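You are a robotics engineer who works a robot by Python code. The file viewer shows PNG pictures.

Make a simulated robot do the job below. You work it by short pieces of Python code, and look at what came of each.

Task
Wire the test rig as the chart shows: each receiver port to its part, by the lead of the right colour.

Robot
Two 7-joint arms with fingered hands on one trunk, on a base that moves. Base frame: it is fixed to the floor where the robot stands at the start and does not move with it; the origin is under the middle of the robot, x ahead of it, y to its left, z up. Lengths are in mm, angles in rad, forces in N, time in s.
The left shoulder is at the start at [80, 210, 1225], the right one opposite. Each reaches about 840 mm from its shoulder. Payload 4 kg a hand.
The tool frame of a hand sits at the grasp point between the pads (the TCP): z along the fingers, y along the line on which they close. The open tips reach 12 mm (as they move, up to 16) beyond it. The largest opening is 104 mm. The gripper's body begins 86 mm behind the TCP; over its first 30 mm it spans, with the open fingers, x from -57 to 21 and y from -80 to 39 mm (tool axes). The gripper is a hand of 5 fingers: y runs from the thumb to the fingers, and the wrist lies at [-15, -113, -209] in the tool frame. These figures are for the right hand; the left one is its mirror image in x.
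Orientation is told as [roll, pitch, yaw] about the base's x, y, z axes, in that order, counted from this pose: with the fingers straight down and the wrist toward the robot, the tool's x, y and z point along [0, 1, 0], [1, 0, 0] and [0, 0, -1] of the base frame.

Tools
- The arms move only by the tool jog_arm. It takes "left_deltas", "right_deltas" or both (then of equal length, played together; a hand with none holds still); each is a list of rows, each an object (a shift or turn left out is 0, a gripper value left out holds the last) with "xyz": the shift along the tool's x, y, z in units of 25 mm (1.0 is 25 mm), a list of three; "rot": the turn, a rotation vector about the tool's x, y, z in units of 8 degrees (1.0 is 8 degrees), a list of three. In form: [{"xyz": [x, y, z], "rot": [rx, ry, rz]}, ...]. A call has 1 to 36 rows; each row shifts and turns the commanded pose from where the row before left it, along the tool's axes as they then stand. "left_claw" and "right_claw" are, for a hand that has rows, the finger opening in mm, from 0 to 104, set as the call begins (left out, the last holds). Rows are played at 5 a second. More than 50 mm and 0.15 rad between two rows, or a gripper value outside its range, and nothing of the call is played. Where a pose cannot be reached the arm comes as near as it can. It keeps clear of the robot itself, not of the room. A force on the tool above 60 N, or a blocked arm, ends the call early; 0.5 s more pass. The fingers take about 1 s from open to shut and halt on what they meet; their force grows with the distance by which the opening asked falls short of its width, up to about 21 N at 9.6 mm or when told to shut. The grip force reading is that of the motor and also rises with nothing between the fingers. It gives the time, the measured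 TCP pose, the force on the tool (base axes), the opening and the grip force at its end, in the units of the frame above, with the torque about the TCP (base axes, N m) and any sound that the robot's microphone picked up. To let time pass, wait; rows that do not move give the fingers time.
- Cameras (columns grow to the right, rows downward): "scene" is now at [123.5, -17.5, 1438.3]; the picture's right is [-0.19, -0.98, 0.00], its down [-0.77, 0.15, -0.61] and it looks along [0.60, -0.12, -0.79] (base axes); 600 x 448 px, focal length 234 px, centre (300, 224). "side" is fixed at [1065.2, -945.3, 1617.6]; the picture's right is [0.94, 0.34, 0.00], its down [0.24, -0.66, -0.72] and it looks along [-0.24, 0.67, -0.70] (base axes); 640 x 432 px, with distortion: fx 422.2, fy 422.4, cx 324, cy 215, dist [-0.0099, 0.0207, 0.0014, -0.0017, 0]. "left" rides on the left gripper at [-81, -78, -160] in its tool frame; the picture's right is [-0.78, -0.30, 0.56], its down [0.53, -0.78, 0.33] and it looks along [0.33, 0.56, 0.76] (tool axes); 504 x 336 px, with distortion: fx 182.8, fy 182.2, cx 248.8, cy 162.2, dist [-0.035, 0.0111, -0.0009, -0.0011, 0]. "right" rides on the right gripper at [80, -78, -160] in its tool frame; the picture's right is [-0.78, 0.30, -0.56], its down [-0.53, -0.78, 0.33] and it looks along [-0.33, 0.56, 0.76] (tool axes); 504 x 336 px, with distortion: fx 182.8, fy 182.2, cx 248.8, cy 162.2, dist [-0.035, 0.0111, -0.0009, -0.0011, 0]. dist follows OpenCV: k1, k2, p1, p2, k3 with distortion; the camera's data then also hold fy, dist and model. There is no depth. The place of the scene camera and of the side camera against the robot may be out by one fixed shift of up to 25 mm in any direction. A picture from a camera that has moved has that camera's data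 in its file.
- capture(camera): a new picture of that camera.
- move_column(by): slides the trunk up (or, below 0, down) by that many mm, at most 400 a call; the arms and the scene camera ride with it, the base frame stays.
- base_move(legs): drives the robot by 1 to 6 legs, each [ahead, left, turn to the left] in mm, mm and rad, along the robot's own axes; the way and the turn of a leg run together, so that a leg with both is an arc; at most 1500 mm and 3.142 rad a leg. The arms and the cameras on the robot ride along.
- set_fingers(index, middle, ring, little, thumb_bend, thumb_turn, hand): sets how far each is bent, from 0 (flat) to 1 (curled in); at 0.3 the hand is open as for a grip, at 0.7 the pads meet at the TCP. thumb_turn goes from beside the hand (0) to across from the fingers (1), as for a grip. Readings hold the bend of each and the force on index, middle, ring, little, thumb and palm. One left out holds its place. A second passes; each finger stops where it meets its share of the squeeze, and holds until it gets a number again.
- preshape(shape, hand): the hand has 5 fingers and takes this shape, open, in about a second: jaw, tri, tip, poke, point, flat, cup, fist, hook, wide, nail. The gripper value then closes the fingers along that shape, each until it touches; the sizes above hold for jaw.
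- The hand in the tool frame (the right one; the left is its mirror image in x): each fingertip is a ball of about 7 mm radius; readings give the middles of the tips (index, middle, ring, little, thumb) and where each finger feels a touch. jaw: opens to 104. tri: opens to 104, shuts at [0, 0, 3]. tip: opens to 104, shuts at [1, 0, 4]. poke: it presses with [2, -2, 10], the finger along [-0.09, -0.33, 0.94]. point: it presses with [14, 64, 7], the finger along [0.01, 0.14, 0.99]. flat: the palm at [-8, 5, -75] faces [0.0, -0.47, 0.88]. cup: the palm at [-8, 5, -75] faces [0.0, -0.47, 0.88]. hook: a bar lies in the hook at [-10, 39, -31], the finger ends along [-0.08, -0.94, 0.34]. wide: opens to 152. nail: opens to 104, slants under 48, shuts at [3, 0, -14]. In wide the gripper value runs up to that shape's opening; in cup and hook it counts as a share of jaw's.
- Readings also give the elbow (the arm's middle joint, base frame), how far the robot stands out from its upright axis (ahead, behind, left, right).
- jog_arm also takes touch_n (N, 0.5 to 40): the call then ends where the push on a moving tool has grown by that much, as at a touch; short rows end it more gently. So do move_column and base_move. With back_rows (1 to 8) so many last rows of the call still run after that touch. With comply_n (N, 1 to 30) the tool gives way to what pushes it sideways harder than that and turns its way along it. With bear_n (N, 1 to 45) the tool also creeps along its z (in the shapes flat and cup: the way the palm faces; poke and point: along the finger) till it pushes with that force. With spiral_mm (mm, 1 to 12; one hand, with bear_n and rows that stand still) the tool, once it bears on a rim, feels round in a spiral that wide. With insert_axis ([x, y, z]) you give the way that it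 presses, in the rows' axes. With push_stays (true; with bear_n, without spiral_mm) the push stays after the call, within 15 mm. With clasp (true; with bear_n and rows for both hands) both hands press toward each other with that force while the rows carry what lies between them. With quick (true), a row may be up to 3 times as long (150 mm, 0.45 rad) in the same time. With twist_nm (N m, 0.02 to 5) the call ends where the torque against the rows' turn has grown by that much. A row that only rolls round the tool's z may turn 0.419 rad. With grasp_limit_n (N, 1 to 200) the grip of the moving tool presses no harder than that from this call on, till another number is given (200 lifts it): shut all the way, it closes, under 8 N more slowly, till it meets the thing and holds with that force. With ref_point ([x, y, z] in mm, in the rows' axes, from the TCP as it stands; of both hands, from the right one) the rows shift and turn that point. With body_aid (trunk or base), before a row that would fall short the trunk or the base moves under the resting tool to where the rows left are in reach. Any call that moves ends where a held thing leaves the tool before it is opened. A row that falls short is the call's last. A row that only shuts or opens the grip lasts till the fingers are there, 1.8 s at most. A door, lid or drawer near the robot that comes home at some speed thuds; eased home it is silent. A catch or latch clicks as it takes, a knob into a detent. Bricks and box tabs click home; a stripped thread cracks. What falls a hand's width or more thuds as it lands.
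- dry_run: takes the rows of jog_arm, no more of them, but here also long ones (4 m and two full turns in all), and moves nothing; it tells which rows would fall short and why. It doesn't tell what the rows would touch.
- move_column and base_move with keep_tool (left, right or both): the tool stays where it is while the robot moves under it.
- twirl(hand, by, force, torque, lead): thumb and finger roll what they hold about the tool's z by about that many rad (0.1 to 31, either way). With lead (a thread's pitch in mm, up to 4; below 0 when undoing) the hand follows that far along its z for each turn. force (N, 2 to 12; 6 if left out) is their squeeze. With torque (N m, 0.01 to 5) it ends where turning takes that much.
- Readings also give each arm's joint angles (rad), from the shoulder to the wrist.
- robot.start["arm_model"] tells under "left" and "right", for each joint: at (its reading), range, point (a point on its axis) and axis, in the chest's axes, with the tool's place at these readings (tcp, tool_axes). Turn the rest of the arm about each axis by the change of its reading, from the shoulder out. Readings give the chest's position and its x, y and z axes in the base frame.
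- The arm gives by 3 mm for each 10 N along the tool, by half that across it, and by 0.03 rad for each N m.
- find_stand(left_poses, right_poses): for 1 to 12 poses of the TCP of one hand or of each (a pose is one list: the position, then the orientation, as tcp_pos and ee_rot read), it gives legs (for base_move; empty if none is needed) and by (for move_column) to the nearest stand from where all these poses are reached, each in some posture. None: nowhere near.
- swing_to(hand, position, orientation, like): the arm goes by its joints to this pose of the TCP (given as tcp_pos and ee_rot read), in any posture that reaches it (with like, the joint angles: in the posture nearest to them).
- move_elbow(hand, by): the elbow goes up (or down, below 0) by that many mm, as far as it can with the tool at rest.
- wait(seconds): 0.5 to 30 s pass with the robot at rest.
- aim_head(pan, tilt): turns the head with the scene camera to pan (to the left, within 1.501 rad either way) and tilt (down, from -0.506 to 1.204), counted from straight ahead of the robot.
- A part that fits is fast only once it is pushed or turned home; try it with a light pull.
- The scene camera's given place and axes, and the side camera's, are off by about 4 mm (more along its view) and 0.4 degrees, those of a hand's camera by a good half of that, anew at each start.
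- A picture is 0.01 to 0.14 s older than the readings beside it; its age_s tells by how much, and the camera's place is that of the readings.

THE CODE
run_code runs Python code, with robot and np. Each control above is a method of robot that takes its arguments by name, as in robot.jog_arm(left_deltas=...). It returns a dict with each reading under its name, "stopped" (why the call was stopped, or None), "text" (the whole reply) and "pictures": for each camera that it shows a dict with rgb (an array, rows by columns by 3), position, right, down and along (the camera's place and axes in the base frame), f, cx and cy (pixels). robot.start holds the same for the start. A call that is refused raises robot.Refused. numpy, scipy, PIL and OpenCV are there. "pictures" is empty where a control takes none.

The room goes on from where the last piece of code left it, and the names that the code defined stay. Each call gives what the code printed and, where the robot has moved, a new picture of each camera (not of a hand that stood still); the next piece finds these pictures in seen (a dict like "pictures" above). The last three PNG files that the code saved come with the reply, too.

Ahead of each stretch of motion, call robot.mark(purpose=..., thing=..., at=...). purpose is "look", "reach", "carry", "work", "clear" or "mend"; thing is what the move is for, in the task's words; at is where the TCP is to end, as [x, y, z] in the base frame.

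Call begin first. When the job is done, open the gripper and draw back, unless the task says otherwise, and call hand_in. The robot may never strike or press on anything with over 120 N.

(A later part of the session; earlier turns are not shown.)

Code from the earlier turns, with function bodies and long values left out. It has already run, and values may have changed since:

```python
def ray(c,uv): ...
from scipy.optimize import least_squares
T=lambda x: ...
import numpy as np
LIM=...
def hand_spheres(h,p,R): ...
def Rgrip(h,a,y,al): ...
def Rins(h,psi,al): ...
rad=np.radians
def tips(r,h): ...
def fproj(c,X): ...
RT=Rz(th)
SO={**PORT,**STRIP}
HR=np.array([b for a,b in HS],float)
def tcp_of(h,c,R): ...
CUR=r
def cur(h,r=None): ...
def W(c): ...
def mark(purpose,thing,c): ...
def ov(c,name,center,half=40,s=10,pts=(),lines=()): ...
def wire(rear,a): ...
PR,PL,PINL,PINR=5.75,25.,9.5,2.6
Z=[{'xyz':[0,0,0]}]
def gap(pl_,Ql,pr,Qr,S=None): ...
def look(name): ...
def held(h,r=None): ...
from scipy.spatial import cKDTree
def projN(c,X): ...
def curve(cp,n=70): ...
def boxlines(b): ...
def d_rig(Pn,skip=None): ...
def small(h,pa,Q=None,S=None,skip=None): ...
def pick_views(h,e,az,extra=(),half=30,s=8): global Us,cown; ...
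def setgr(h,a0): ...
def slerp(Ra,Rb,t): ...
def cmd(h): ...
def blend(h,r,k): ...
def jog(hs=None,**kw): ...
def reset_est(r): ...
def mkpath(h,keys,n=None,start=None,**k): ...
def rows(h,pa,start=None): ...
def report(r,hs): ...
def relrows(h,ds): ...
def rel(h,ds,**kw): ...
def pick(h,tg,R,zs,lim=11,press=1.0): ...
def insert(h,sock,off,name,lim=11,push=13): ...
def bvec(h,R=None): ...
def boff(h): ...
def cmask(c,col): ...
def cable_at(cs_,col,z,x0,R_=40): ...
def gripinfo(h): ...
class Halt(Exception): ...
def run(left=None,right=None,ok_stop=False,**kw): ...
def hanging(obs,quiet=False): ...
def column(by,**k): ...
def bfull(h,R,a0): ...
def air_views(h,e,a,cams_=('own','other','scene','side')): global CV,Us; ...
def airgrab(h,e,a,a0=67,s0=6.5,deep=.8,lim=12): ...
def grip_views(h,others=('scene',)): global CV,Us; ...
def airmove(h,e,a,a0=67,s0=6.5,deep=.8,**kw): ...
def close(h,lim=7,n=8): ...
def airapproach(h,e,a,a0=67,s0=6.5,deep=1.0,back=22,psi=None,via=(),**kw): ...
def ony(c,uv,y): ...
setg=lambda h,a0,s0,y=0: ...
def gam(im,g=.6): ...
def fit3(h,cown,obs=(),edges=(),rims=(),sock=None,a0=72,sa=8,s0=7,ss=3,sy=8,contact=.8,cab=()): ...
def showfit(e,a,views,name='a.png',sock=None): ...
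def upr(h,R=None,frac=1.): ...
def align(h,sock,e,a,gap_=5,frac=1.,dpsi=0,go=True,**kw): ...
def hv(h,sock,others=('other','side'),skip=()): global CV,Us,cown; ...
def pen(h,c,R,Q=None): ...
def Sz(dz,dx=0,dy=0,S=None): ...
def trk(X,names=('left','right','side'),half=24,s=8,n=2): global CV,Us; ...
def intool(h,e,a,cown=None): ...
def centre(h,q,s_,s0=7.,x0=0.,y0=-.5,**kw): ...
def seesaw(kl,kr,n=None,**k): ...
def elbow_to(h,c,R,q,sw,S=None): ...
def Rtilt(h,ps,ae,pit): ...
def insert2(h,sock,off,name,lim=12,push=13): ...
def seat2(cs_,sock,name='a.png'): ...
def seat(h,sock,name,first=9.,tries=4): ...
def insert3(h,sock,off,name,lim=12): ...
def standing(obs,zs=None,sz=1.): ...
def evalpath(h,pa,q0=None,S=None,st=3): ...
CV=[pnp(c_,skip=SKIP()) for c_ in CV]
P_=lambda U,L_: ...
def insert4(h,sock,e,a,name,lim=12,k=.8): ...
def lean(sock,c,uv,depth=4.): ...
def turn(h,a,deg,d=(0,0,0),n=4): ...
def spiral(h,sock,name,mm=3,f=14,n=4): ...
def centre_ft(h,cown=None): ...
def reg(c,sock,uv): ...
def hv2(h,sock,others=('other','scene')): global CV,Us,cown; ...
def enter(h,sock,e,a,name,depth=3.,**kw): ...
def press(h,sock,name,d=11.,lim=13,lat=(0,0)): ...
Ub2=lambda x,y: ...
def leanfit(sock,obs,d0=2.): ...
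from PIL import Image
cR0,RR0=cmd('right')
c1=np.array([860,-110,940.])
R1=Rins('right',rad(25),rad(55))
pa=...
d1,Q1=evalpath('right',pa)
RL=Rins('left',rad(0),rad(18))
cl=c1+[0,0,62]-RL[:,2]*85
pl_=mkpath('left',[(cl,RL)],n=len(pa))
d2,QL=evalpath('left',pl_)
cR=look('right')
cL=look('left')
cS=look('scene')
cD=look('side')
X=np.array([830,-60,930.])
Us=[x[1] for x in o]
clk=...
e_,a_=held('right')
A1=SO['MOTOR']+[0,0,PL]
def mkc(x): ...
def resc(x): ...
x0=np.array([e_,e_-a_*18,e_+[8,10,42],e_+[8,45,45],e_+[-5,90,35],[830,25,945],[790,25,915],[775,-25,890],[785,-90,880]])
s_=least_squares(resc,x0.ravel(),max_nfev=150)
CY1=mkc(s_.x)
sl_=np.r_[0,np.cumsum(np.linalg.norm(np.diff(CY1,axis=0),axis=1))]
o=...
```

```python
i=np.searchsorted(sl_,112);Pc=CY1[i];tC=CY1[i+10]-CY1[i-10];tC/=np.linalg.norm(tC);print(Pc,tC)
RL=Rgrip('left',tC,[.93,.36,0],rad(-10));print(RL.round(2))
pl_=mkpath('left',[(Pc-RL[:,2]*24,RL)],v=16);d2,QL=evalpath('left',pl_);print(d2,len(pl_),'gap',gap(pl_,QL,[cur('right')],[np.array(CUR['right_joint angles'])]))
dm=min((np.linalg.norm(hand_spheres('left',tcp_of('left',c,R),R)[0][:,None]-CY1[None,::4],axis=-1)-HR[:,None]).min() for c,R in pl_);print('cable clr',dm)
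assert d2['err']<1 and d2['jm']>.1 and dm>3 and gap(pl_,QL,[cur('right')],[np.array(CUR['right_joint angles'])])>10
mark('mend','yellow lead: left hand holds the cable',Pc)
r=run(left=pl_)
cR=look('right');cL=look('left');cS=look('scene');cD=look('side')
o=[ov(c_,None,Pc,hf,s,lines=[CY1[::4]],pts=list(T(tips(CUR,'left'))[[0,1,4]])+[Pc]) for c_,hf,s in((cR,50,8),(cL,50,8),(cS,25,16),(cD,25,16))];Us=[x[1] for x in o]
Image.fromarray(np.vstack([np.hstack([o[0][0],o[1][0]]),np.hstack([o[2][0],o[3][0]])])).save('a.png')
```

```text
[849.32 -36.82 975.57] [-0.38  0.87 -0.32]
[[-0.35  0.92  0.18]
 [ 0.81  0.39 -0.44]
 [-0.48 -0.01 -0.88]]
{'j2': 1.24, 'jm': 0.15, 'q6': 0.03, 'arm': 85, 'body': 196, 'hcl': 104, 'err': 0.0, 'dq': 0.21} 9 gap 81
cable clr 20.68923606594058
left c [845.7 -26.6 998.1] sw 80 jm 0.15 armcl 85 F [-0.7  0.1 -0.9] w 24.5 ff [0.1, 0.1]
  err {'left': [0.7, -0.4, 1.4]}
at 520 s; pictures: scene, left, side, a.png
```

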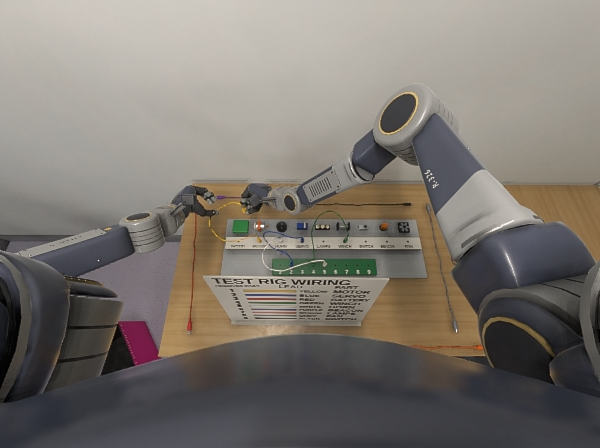

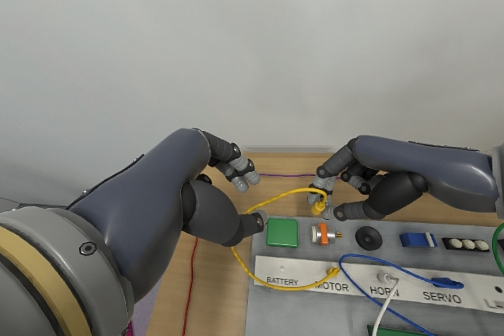

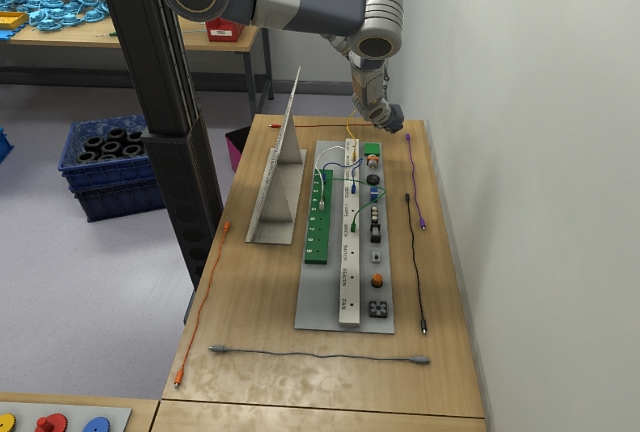

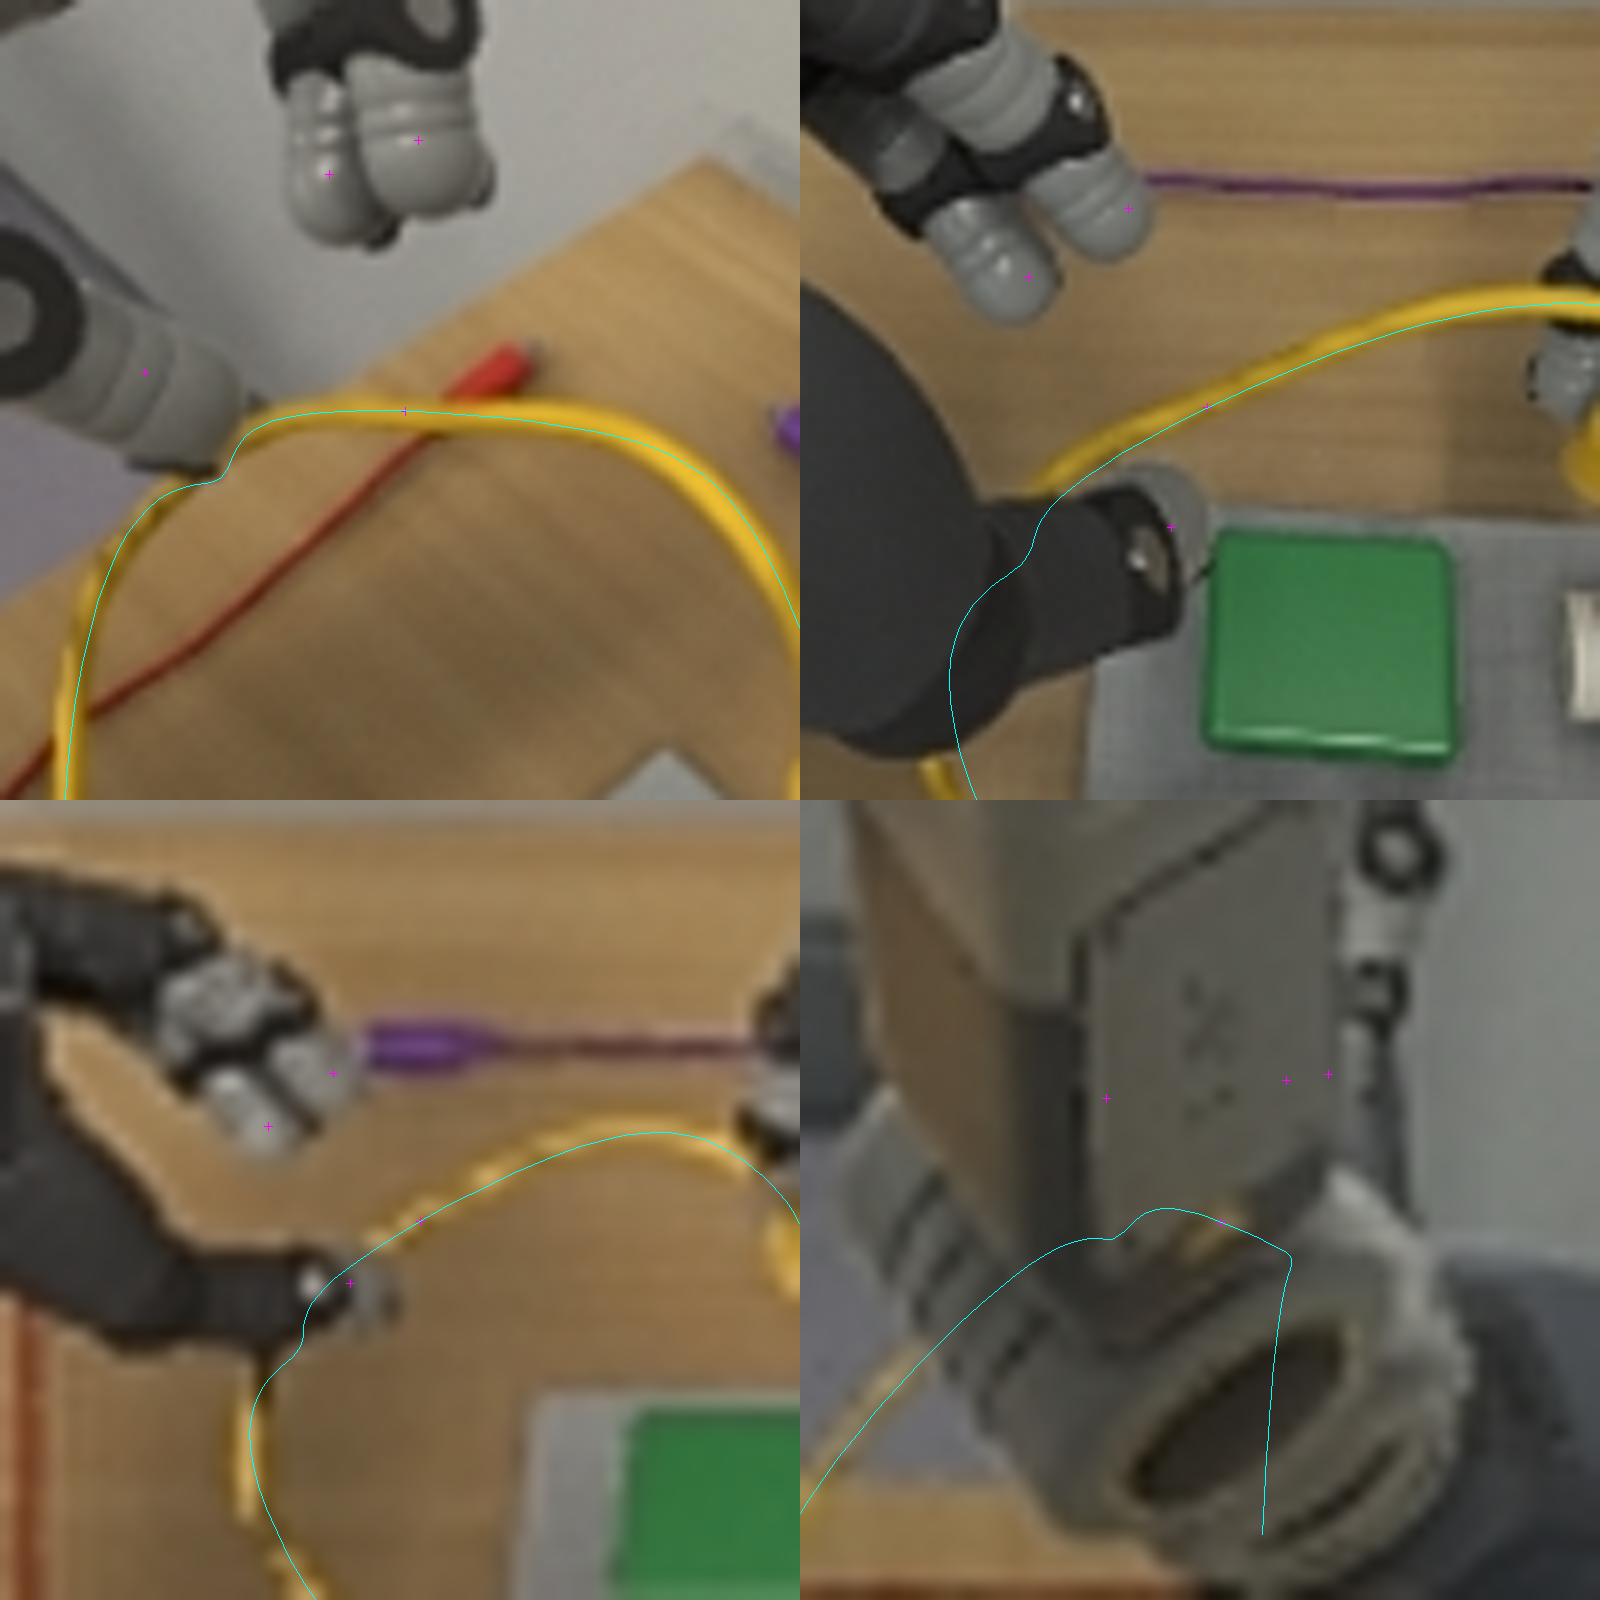

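```python
def linefit(obs,P0,t0,sg0=6):
    u=np.cross(t0,[0,0,1.]);u/=np.linalg.norm(u);v=np.cross(u,t0)
    def un(x):
        t=t0+u*x[2]+v*x[3];return P0+u*x[0]+v*x[1],t/np.linalg.norm(t)
    def res(x):
        P_1,t=un(x);o=[]
        for c,uv,sg in obs:
            o_,w=ray(c,uv);o_,w=T(o_),T(w);n=np.cross(w,t);n/=np.linalg.norm(n);o.append((P_1-o_)@n/(np.linalg.norm(P_1-o_)/c['f'])/sg)
        return np.r_[o,x[:2]/sg0,x[2:]/.2]
    s=least_squares(res,np.zeros(4));print('line',un(s.x)[0].round(1),un(s.x)[1].round(2),'sd',np.sqrt(np.diag(np.linalg.inv(s.jac.T@s.jac)))[:2].round(1),s.fun.round(1));return un(s.x)
obs=[(cR,Us[0](*p),1.) for p in[(340,412),(400,412),(470,414)]]+[(cL,Us[1](*p),1.) for p in[(300,447),(380,408),(460,376),(520,350)]]+[(cS,Us[2](*p),.6) for p in[(380,442),(425,412),(490,375)]]
P1,t1=linefit(obs,Pc,tC)
for c_ in (cR,cL,cS,cD):
    w=Pc-T(c_['position']);w-=t1*(w@t1);print((RL.T@w/np.linalg.norm(w)).round(2))
print(CUR['left_fingertips'])
```

```text
line [851.3 -36.7 973.6] [-0.32  0.87 -0.37] sd [1.1 1.7] [ 0.2  0.   0.1 -0.  -0.4  0.1  0.2  0.1 -0.3 -0.3  0.3 -0.3  0.3 -0.3]
[0.05 0.71 0.7 ]
[0.09 0.34 0.94]
[0.07 0.55 0.83]
[-0.    0.92  0.4 ]
[[-9.6, 20.1, 4.2], [8.6, 19.9, 4.7], [25.1, -6.9, -55.9], [36.7, -8.6, -62.4], [-0.2, -21.7, 2.4]]
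at 520 s; pictures: none, as the robot has not moved
```

```python
RL=Rgrip('left',t1,[.93,.36,0],rad(-7))
tg=P1+RL[:,2]*1.5
pl_=mkpath('left',[(tg,RL)],v=8,ramp=1.5);print(evalpath('left',pl_)[0])
r=run(left=pl_)
cR=look('right');cL=look('left');cS=look('scene')
o=[ov(c_,None,P1,hf,s,lines=[[P1-t1*25,P1+t1*25]],pts=list(T(tips(CUR,'left'))[[0,1,4]])) for c_,hf,s in((cR,40,8),(cL,40,8),(cS,20,16))];Us=[x[1] for x in o]
Image.fromarray(np.hstack([x[0] for x in o])).save('a.png')
```

```text
{'j2': 1.22, 'jm': 0.15, 'q6': 0.41, 'arm': 73, 'body': 203, 'hcl': 96, 'err': 0.0, 'dq': 0.03}
left c [851.7 -38.2 971.5] sw 77 jm 0.15 armcl 73 F [-0.6 -1.3  0.1] w 24.5 ff [0.1, 0.0]
  err {'left': [0.1, -0.9, -0.8]}
at 521 s; pictures: scene, left, side, a.png
```

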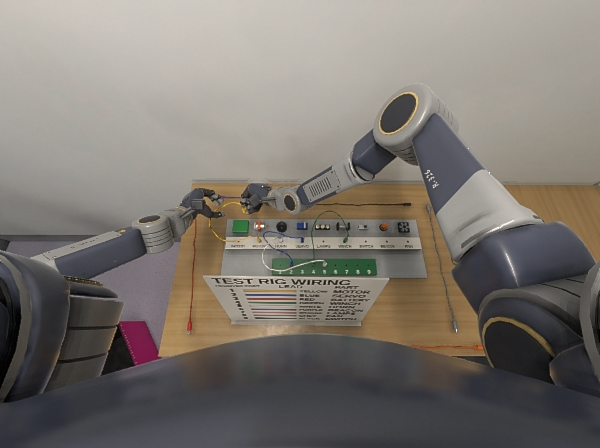

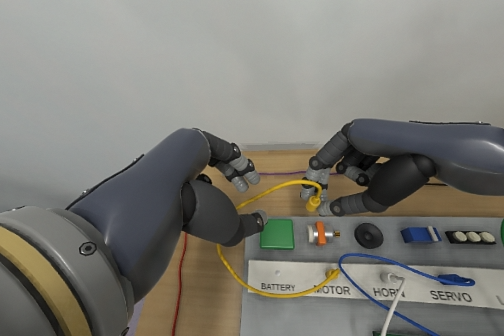

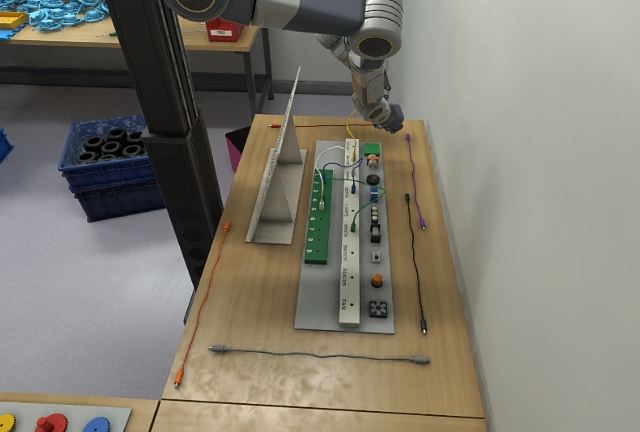

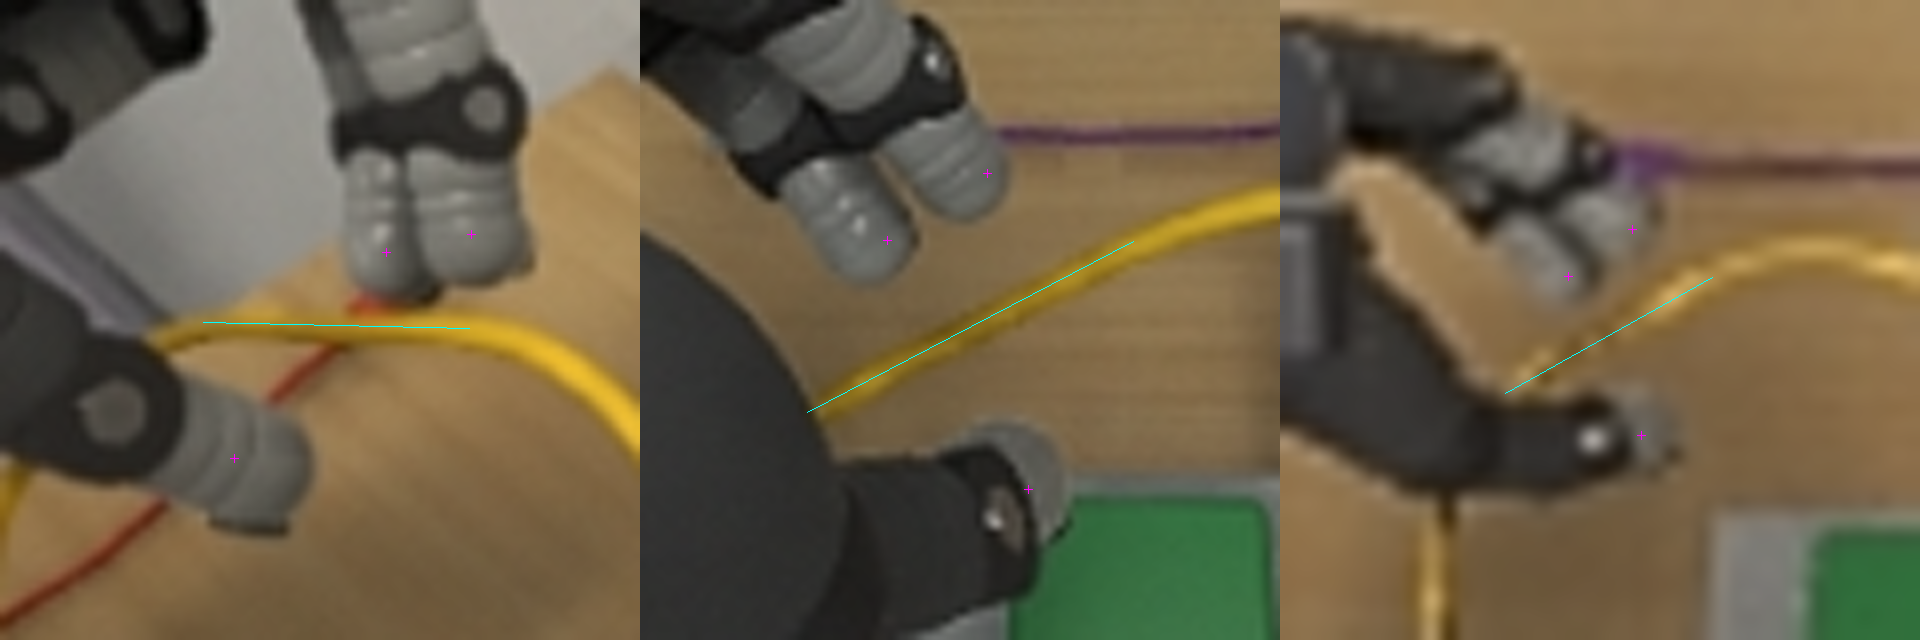

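```python
r=close('left',7,n=8);gripinfo('right')
cR=look('right');cL=look('left');cS=look('scene')
o=[ov(c_,None,P1,hf,s) for c_,hf,s in((cR,40,8),(cL,40,8),(cS,20,16))];Us=[x[1] for x in o]
Image.fromarray(np.hstack([x[0] for x in o])).save('a.png')
```

```text
left c [851.7 -38.4 971.8] sw 77 jm 0.15 armcl 74 F [-0.2 -0.6 -0.3] w 0.0 ff [0.0, 0.0]
  tips [[-9.6, 2.9, 4.4], [6.5, 0.6, 5.0], [0.6, -5.2, 4.2]] touch None [0.0, 0.1, 0.0, 0.0, 0.0, 0.0]
  tips [[8.8, 11.5, 3.9], [-9.7, 1.9, 3.0], [-0.3, -7.9, 1.7]] touch [[8.3, 7.1, 3.8], None, None, None, [0.6, -2.8, 4.4]] [2.4, 0.1, 0.0, 0.0, 3.7, 0.1]
at 524 s; pictures: scene, left, side, a.png
```

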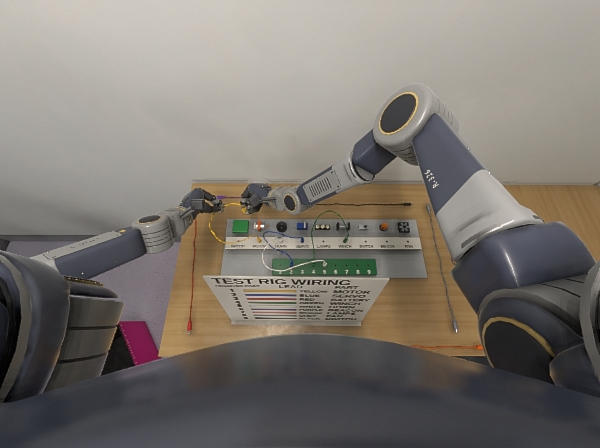

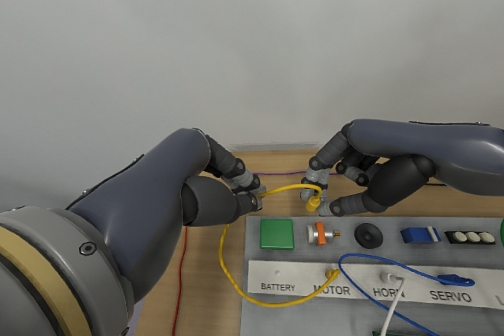

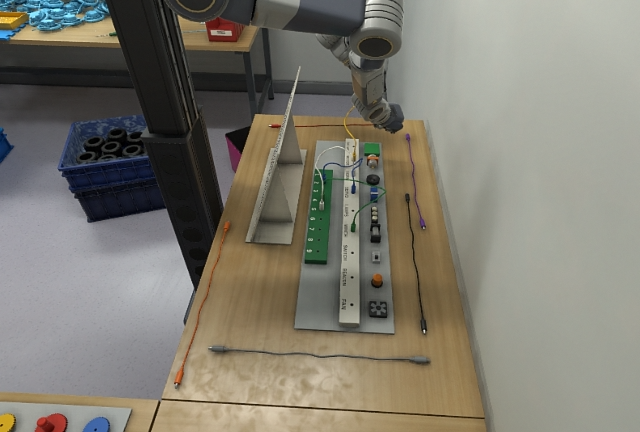

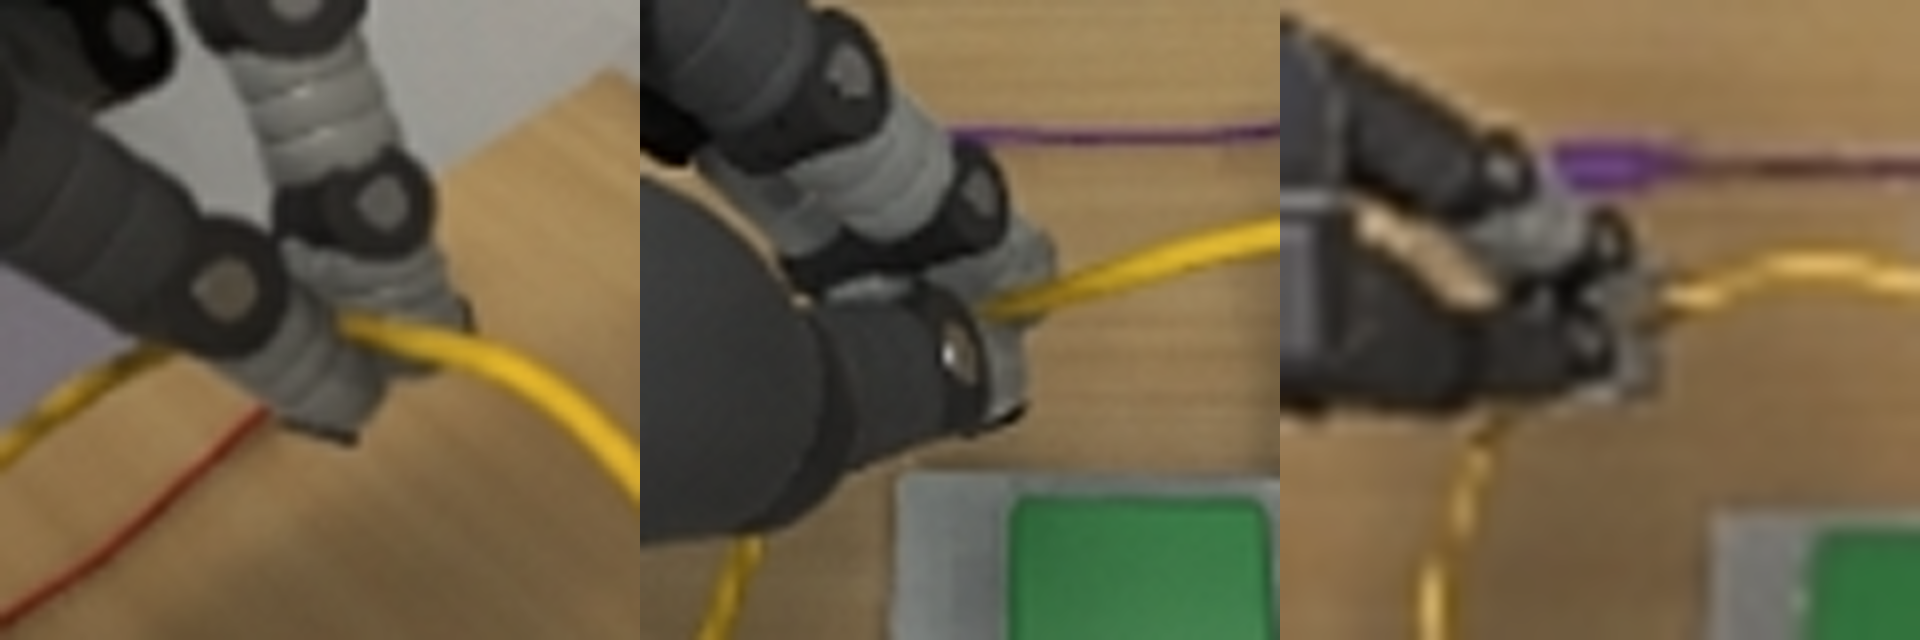

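```python
c2=np.array([863,-100,888.]);R2=Rins('right',rad(38),rad(62))
pa=mkpath('right',[(c2,R2)],v=10,w=.06);d1,Q1=evalpath('right',pa);print(d1,len(pa));small('right',pa,Q1)
g=gap([cur('left')],[np.array(CUR['left_joint angles'])],pa,Q1);print(g);assert g>10
mark('mend','yellow lead: fresh grip on its plug',c2)
r=run(right=pa);gripinfo('right')
X=held('right')[0]
cR=look('right');cL=look('left');cS=look('scene')
o=[ov(c_,None,X+[0,15,25],hf,s) for c_,hf,s in((cR,80,4),(cL,80,4),(cS,40,8))];Us=[x[1] for x in o]
Image.fromarray(np.hstack([x[0] for x in o])).save('a.png')
```

```text
{'j2': 1.25, 'jm': 0.08, 'q6': 0.0, 'arm': 133, 'body': 95, 'hcl': 106, 'err': 0.0, 'dq': 0.15} 8
  rig 63@7 table 92 {}
59
right c [ 862.7 -101.1  886.3] sw 122 jm 0.56 armcl 140 F [-0.1  0.2  0.5] w 3.0 ff [2.7, 3.5]
  err {'right': [-0.3, -1.1, -1.7]}
  tips [[8.8, 11.5, 3.9], [-9.7, 1.9, 3.0], [-0.3, -7.9, 1.7]] touch [[9.8, 6.9, 3.7], None, None, None, [-0.3, -2.6, 4.2]] [2.7, 0.0, 0.1, 0.0, 3.5, 0.0]
at 526 s; pictures: scene, right, side, a.png
```

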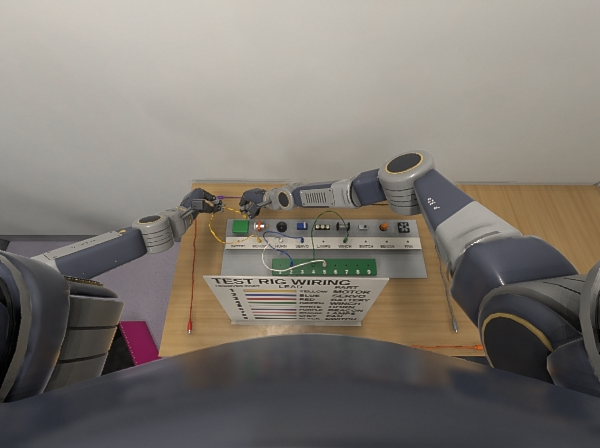

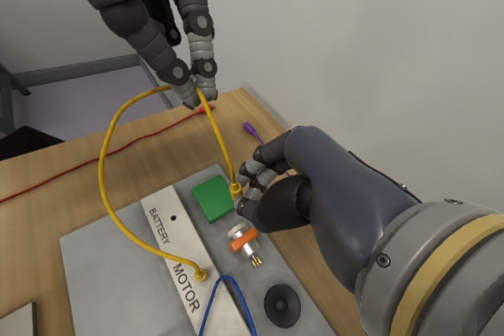

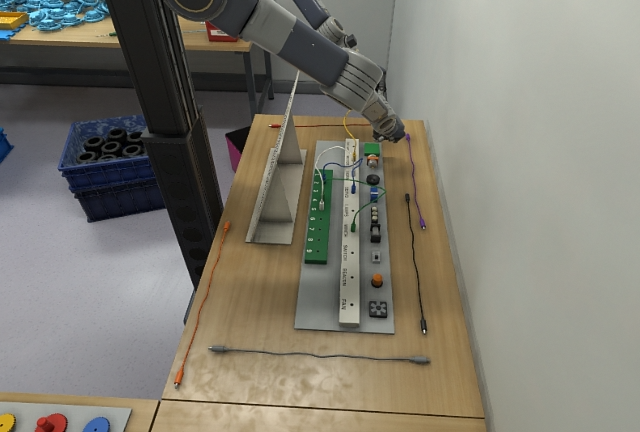

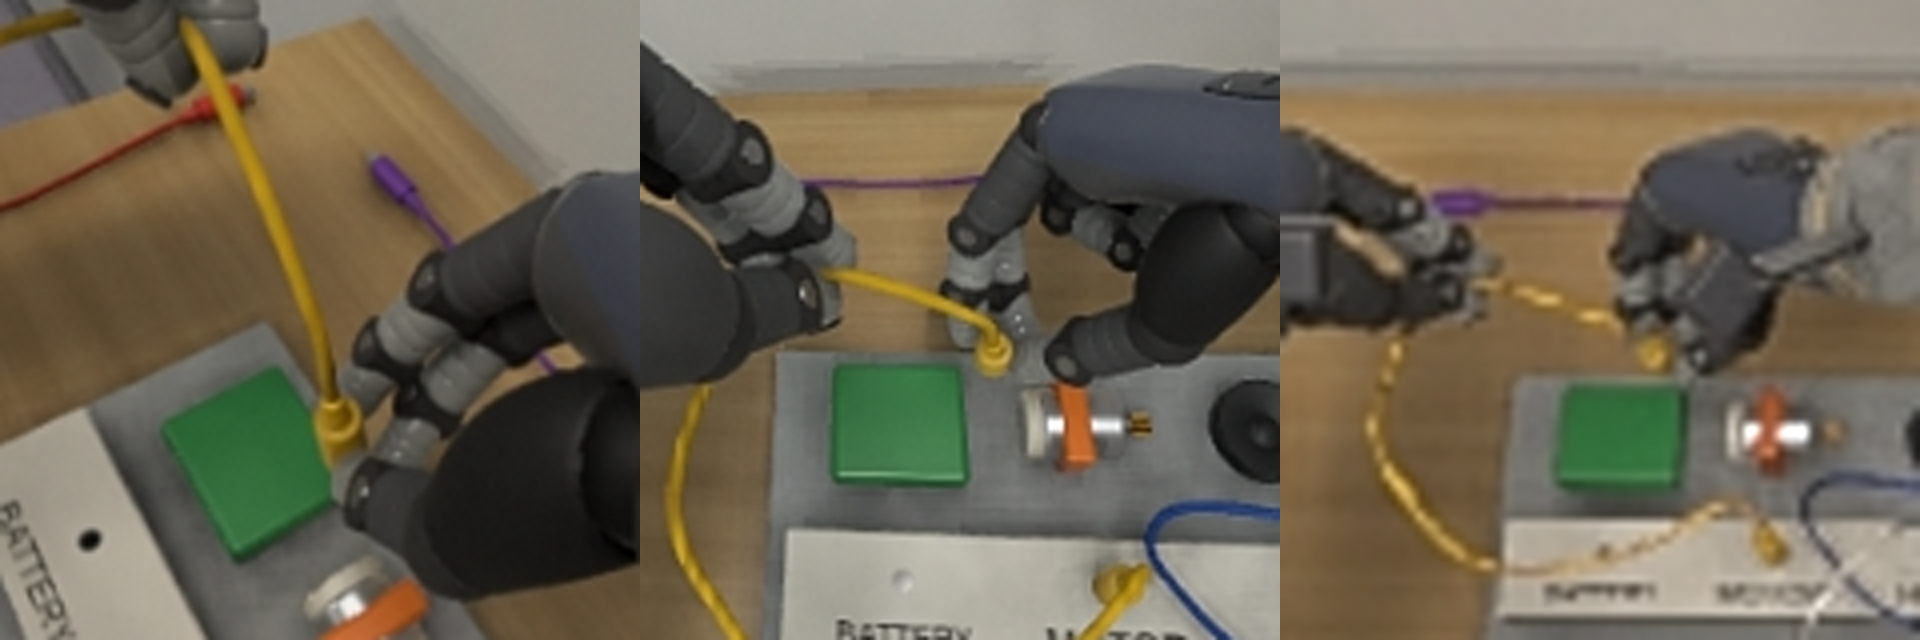

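```python
r=jog(right_deltas=Z*7,right_claw=26);gripinfo('right')
trk(np.array([858,-80,885.]),names=('right','left','scene'),half=48,s=6,n=2)
```

```text
right c [ 862.4 -100.8  886.4] sw 122 jm 0.56 armcl 140 F [-0.4 -0.2  0.7] w 24.1 ff [0.0, 0.1]
  tips [[8.7, 20.1, 3.7], [-9.0, 20.9, 3.3], [0.0, -20.8, 3.0]] touch None [0.0, 0.1, 0.1, 0.1, 0.1, 0.0]
at 529 s; pictures: scene, right, side, a.png
```

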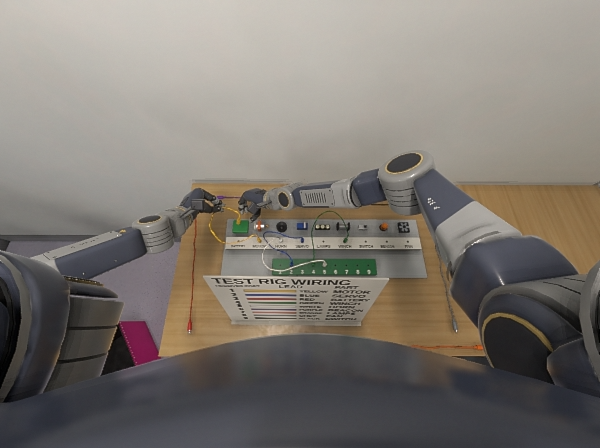

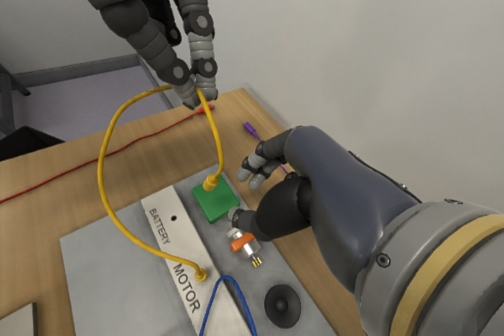

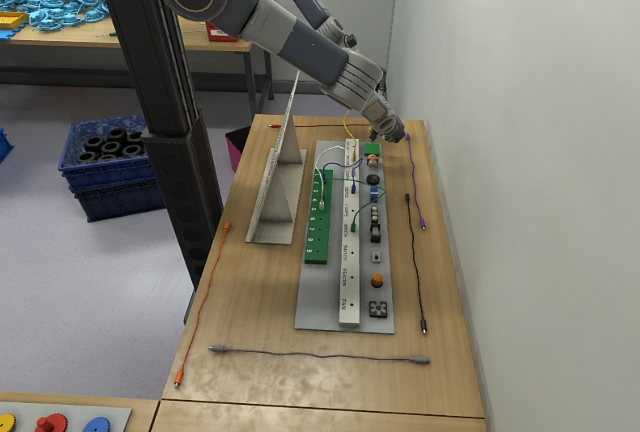

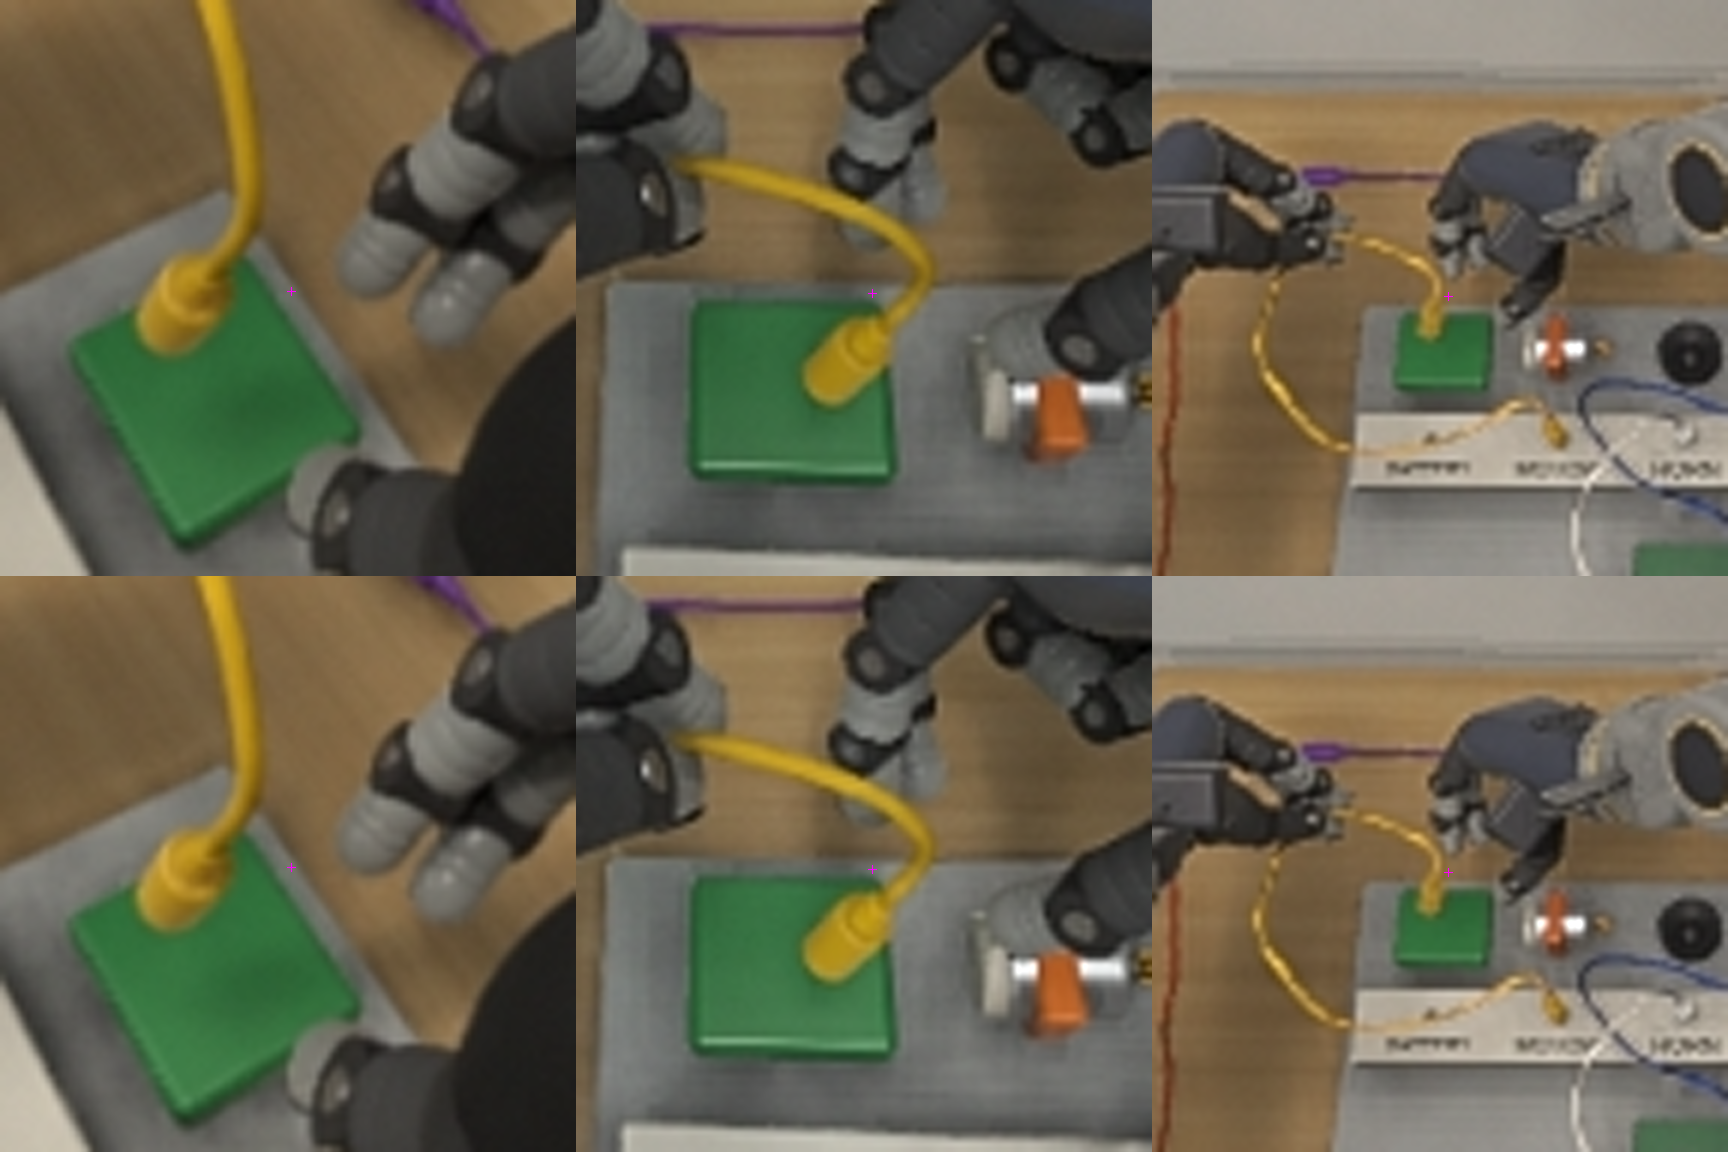

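```python
cR,cL,cS=CV
e,a=hanging([(cR,Us[0](192,287),Us[0](168,327),.5),(cL,Us[1](286,344),Us[1](254,380),.5)])
cD=look('side')
Image.fromarray(np.hstack([ov(c_,None,e+a*10,hf,s,lines=wire(e,a))[0] for c_,hf,s in((cR,25,10),(cL,25,10),(cS,25,10),(cD,25,10))])).save('a.png')
for ps in (40,55,70):
  for a0 in (72,78):
    R2=Rgrip('right',a,Rins('right',rad(ps),0)[:,1],rad(a0));tg=e+a*7
    pa=mkpath('right',[(tg,R2)],v=8);d1,Q1=evalpath('right',pa);Pn,rs=hand_spheres('right',tcp_of('right',tg,R2),R2)
    print(ps,a0,d1,gap([cur('left')],[np.array(CUR['left_joint angles'])],pa,Q1),R2[:,2].round(2),pen('right',tg,R2),(d_rig(Pn)-rs).min().round())
```

```text
rear [841.4 -75.9 896.9] a [-0.1   0.25 -0.96] res [ 1.3 -1.   1.3 -0.8  0.2  2.1 -0.   2.  -0.1  0.3]
40 72 {'j2': 0.93, 'jm': 0.61, 'q6': 0.1, 'arm': 71, 'body': 72, 'hcl': 107, 'err': 0.0, 'dq': 0.08} 35 [-0.29  0.47 -0.83] {} 53.0
40 78 {'j2': 1.03, 'jm': 0.32, 'q6': 0.0, 'arm': 123, 'body': 94, 'hcl': 107, 'err': 0.0, 'dq': 0.06} 29 [-0.23  0.4  -0.89] {} 53.0
55 72 {'j2': 0.91, 'jm': 0.53, 'q6': 0.12, 'arm': 57, 'body': 58, 'hcl': 107, 'err': 0.0, 'dq': 0.22} 26 [-0.34  0.41 -0.84] {} 51.0
55 78 {'j2': 0.92, 'jm': 0.63, 'q6': 0.11, 'arm': 69, 'body': 67, 'hcl': 107, 'err': 0.0, 'dq': 0.16} 21 [-0.26  0.36 -0.89] {} 51.0
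70 72 {'j2': 0.89, 'jm': 0.2, 'q6': 0.15, 'arm': 69, 'body': 52, 'hcl': 106, 'err': 0.0, 'dq': 0.3} 18 [-0.38  0.34 -0.86] {} 50.0
70 78 {'j2': 0.9, 'jm': 0.43, 'q6': 0.14, 'arm': 70, 'body': 58, 'hcl': 106, 'err': 0.0, 'dq': 0.28} 14 [-0.29  0.32 -0.9 ] {} 50.0
at 529 s; pictures: a.png
```

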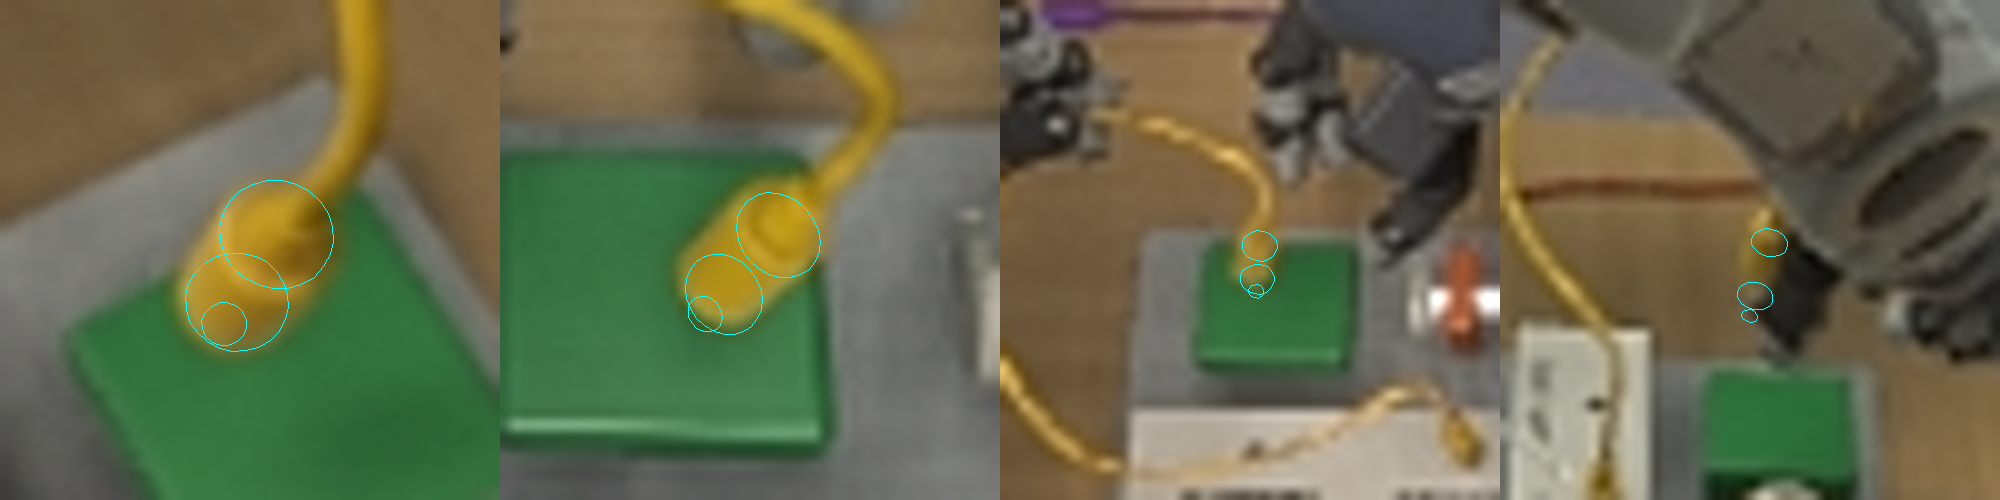

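```python
e=e+[0,.7,1.5]
mark('reach','yellow plug',e+a*7)
r=airapproach('right',e,a,a0=75,s0=7,deep=0,back=12,psi=44)
cR=look('right');cL=look('left');cS=look('scene');cD=look('side');CV=[cR,cL,cS,cD]
o=[ov(c_,None,e+a*10,hf,s,lines=wire(e,a)[:2],pts=T(tips(CUR,'right'))[[0,1,4]]) for c_,hf,s in((cR,40,10),(cL,40,10),(cS,20,20),(cD,20,20))];Us=[x[1] for x in o]
Image.fromarray(np.vstack([np.hstack([o[0][0],o[1][0]]),np.hstack([o[2][0],gam(o[3][0])])])).save('a.png');gripinfo('right')
```

```text
right n 6 armcl 79 handcl 109 jm 0.66 err 0.0 sw [97, 101] qend [-0.12  0.77 -1.66  0.76  1.95 -0.16 -0.37]
  rig 62@0 table 93 {}
  gap 29
right c [839.8 -73.6 891.6] sw 102 jm 0.74 armcl 87 F [ 0.5 -1.  -0.3] w 24.1 ff [0.1, 0.1]
  err {'right': [-0.6, 0.2, -0.0]}
  tips [[8.7, 20.1, 3.7], [-9.0, 20.9, 3.3], [0.0, -20.8, 3.0]] touch None [0.1, 0.0, 0.0, 0.0, 0.1, 0.0]
at 530 s; pictures: scene, right, side, a.png
```

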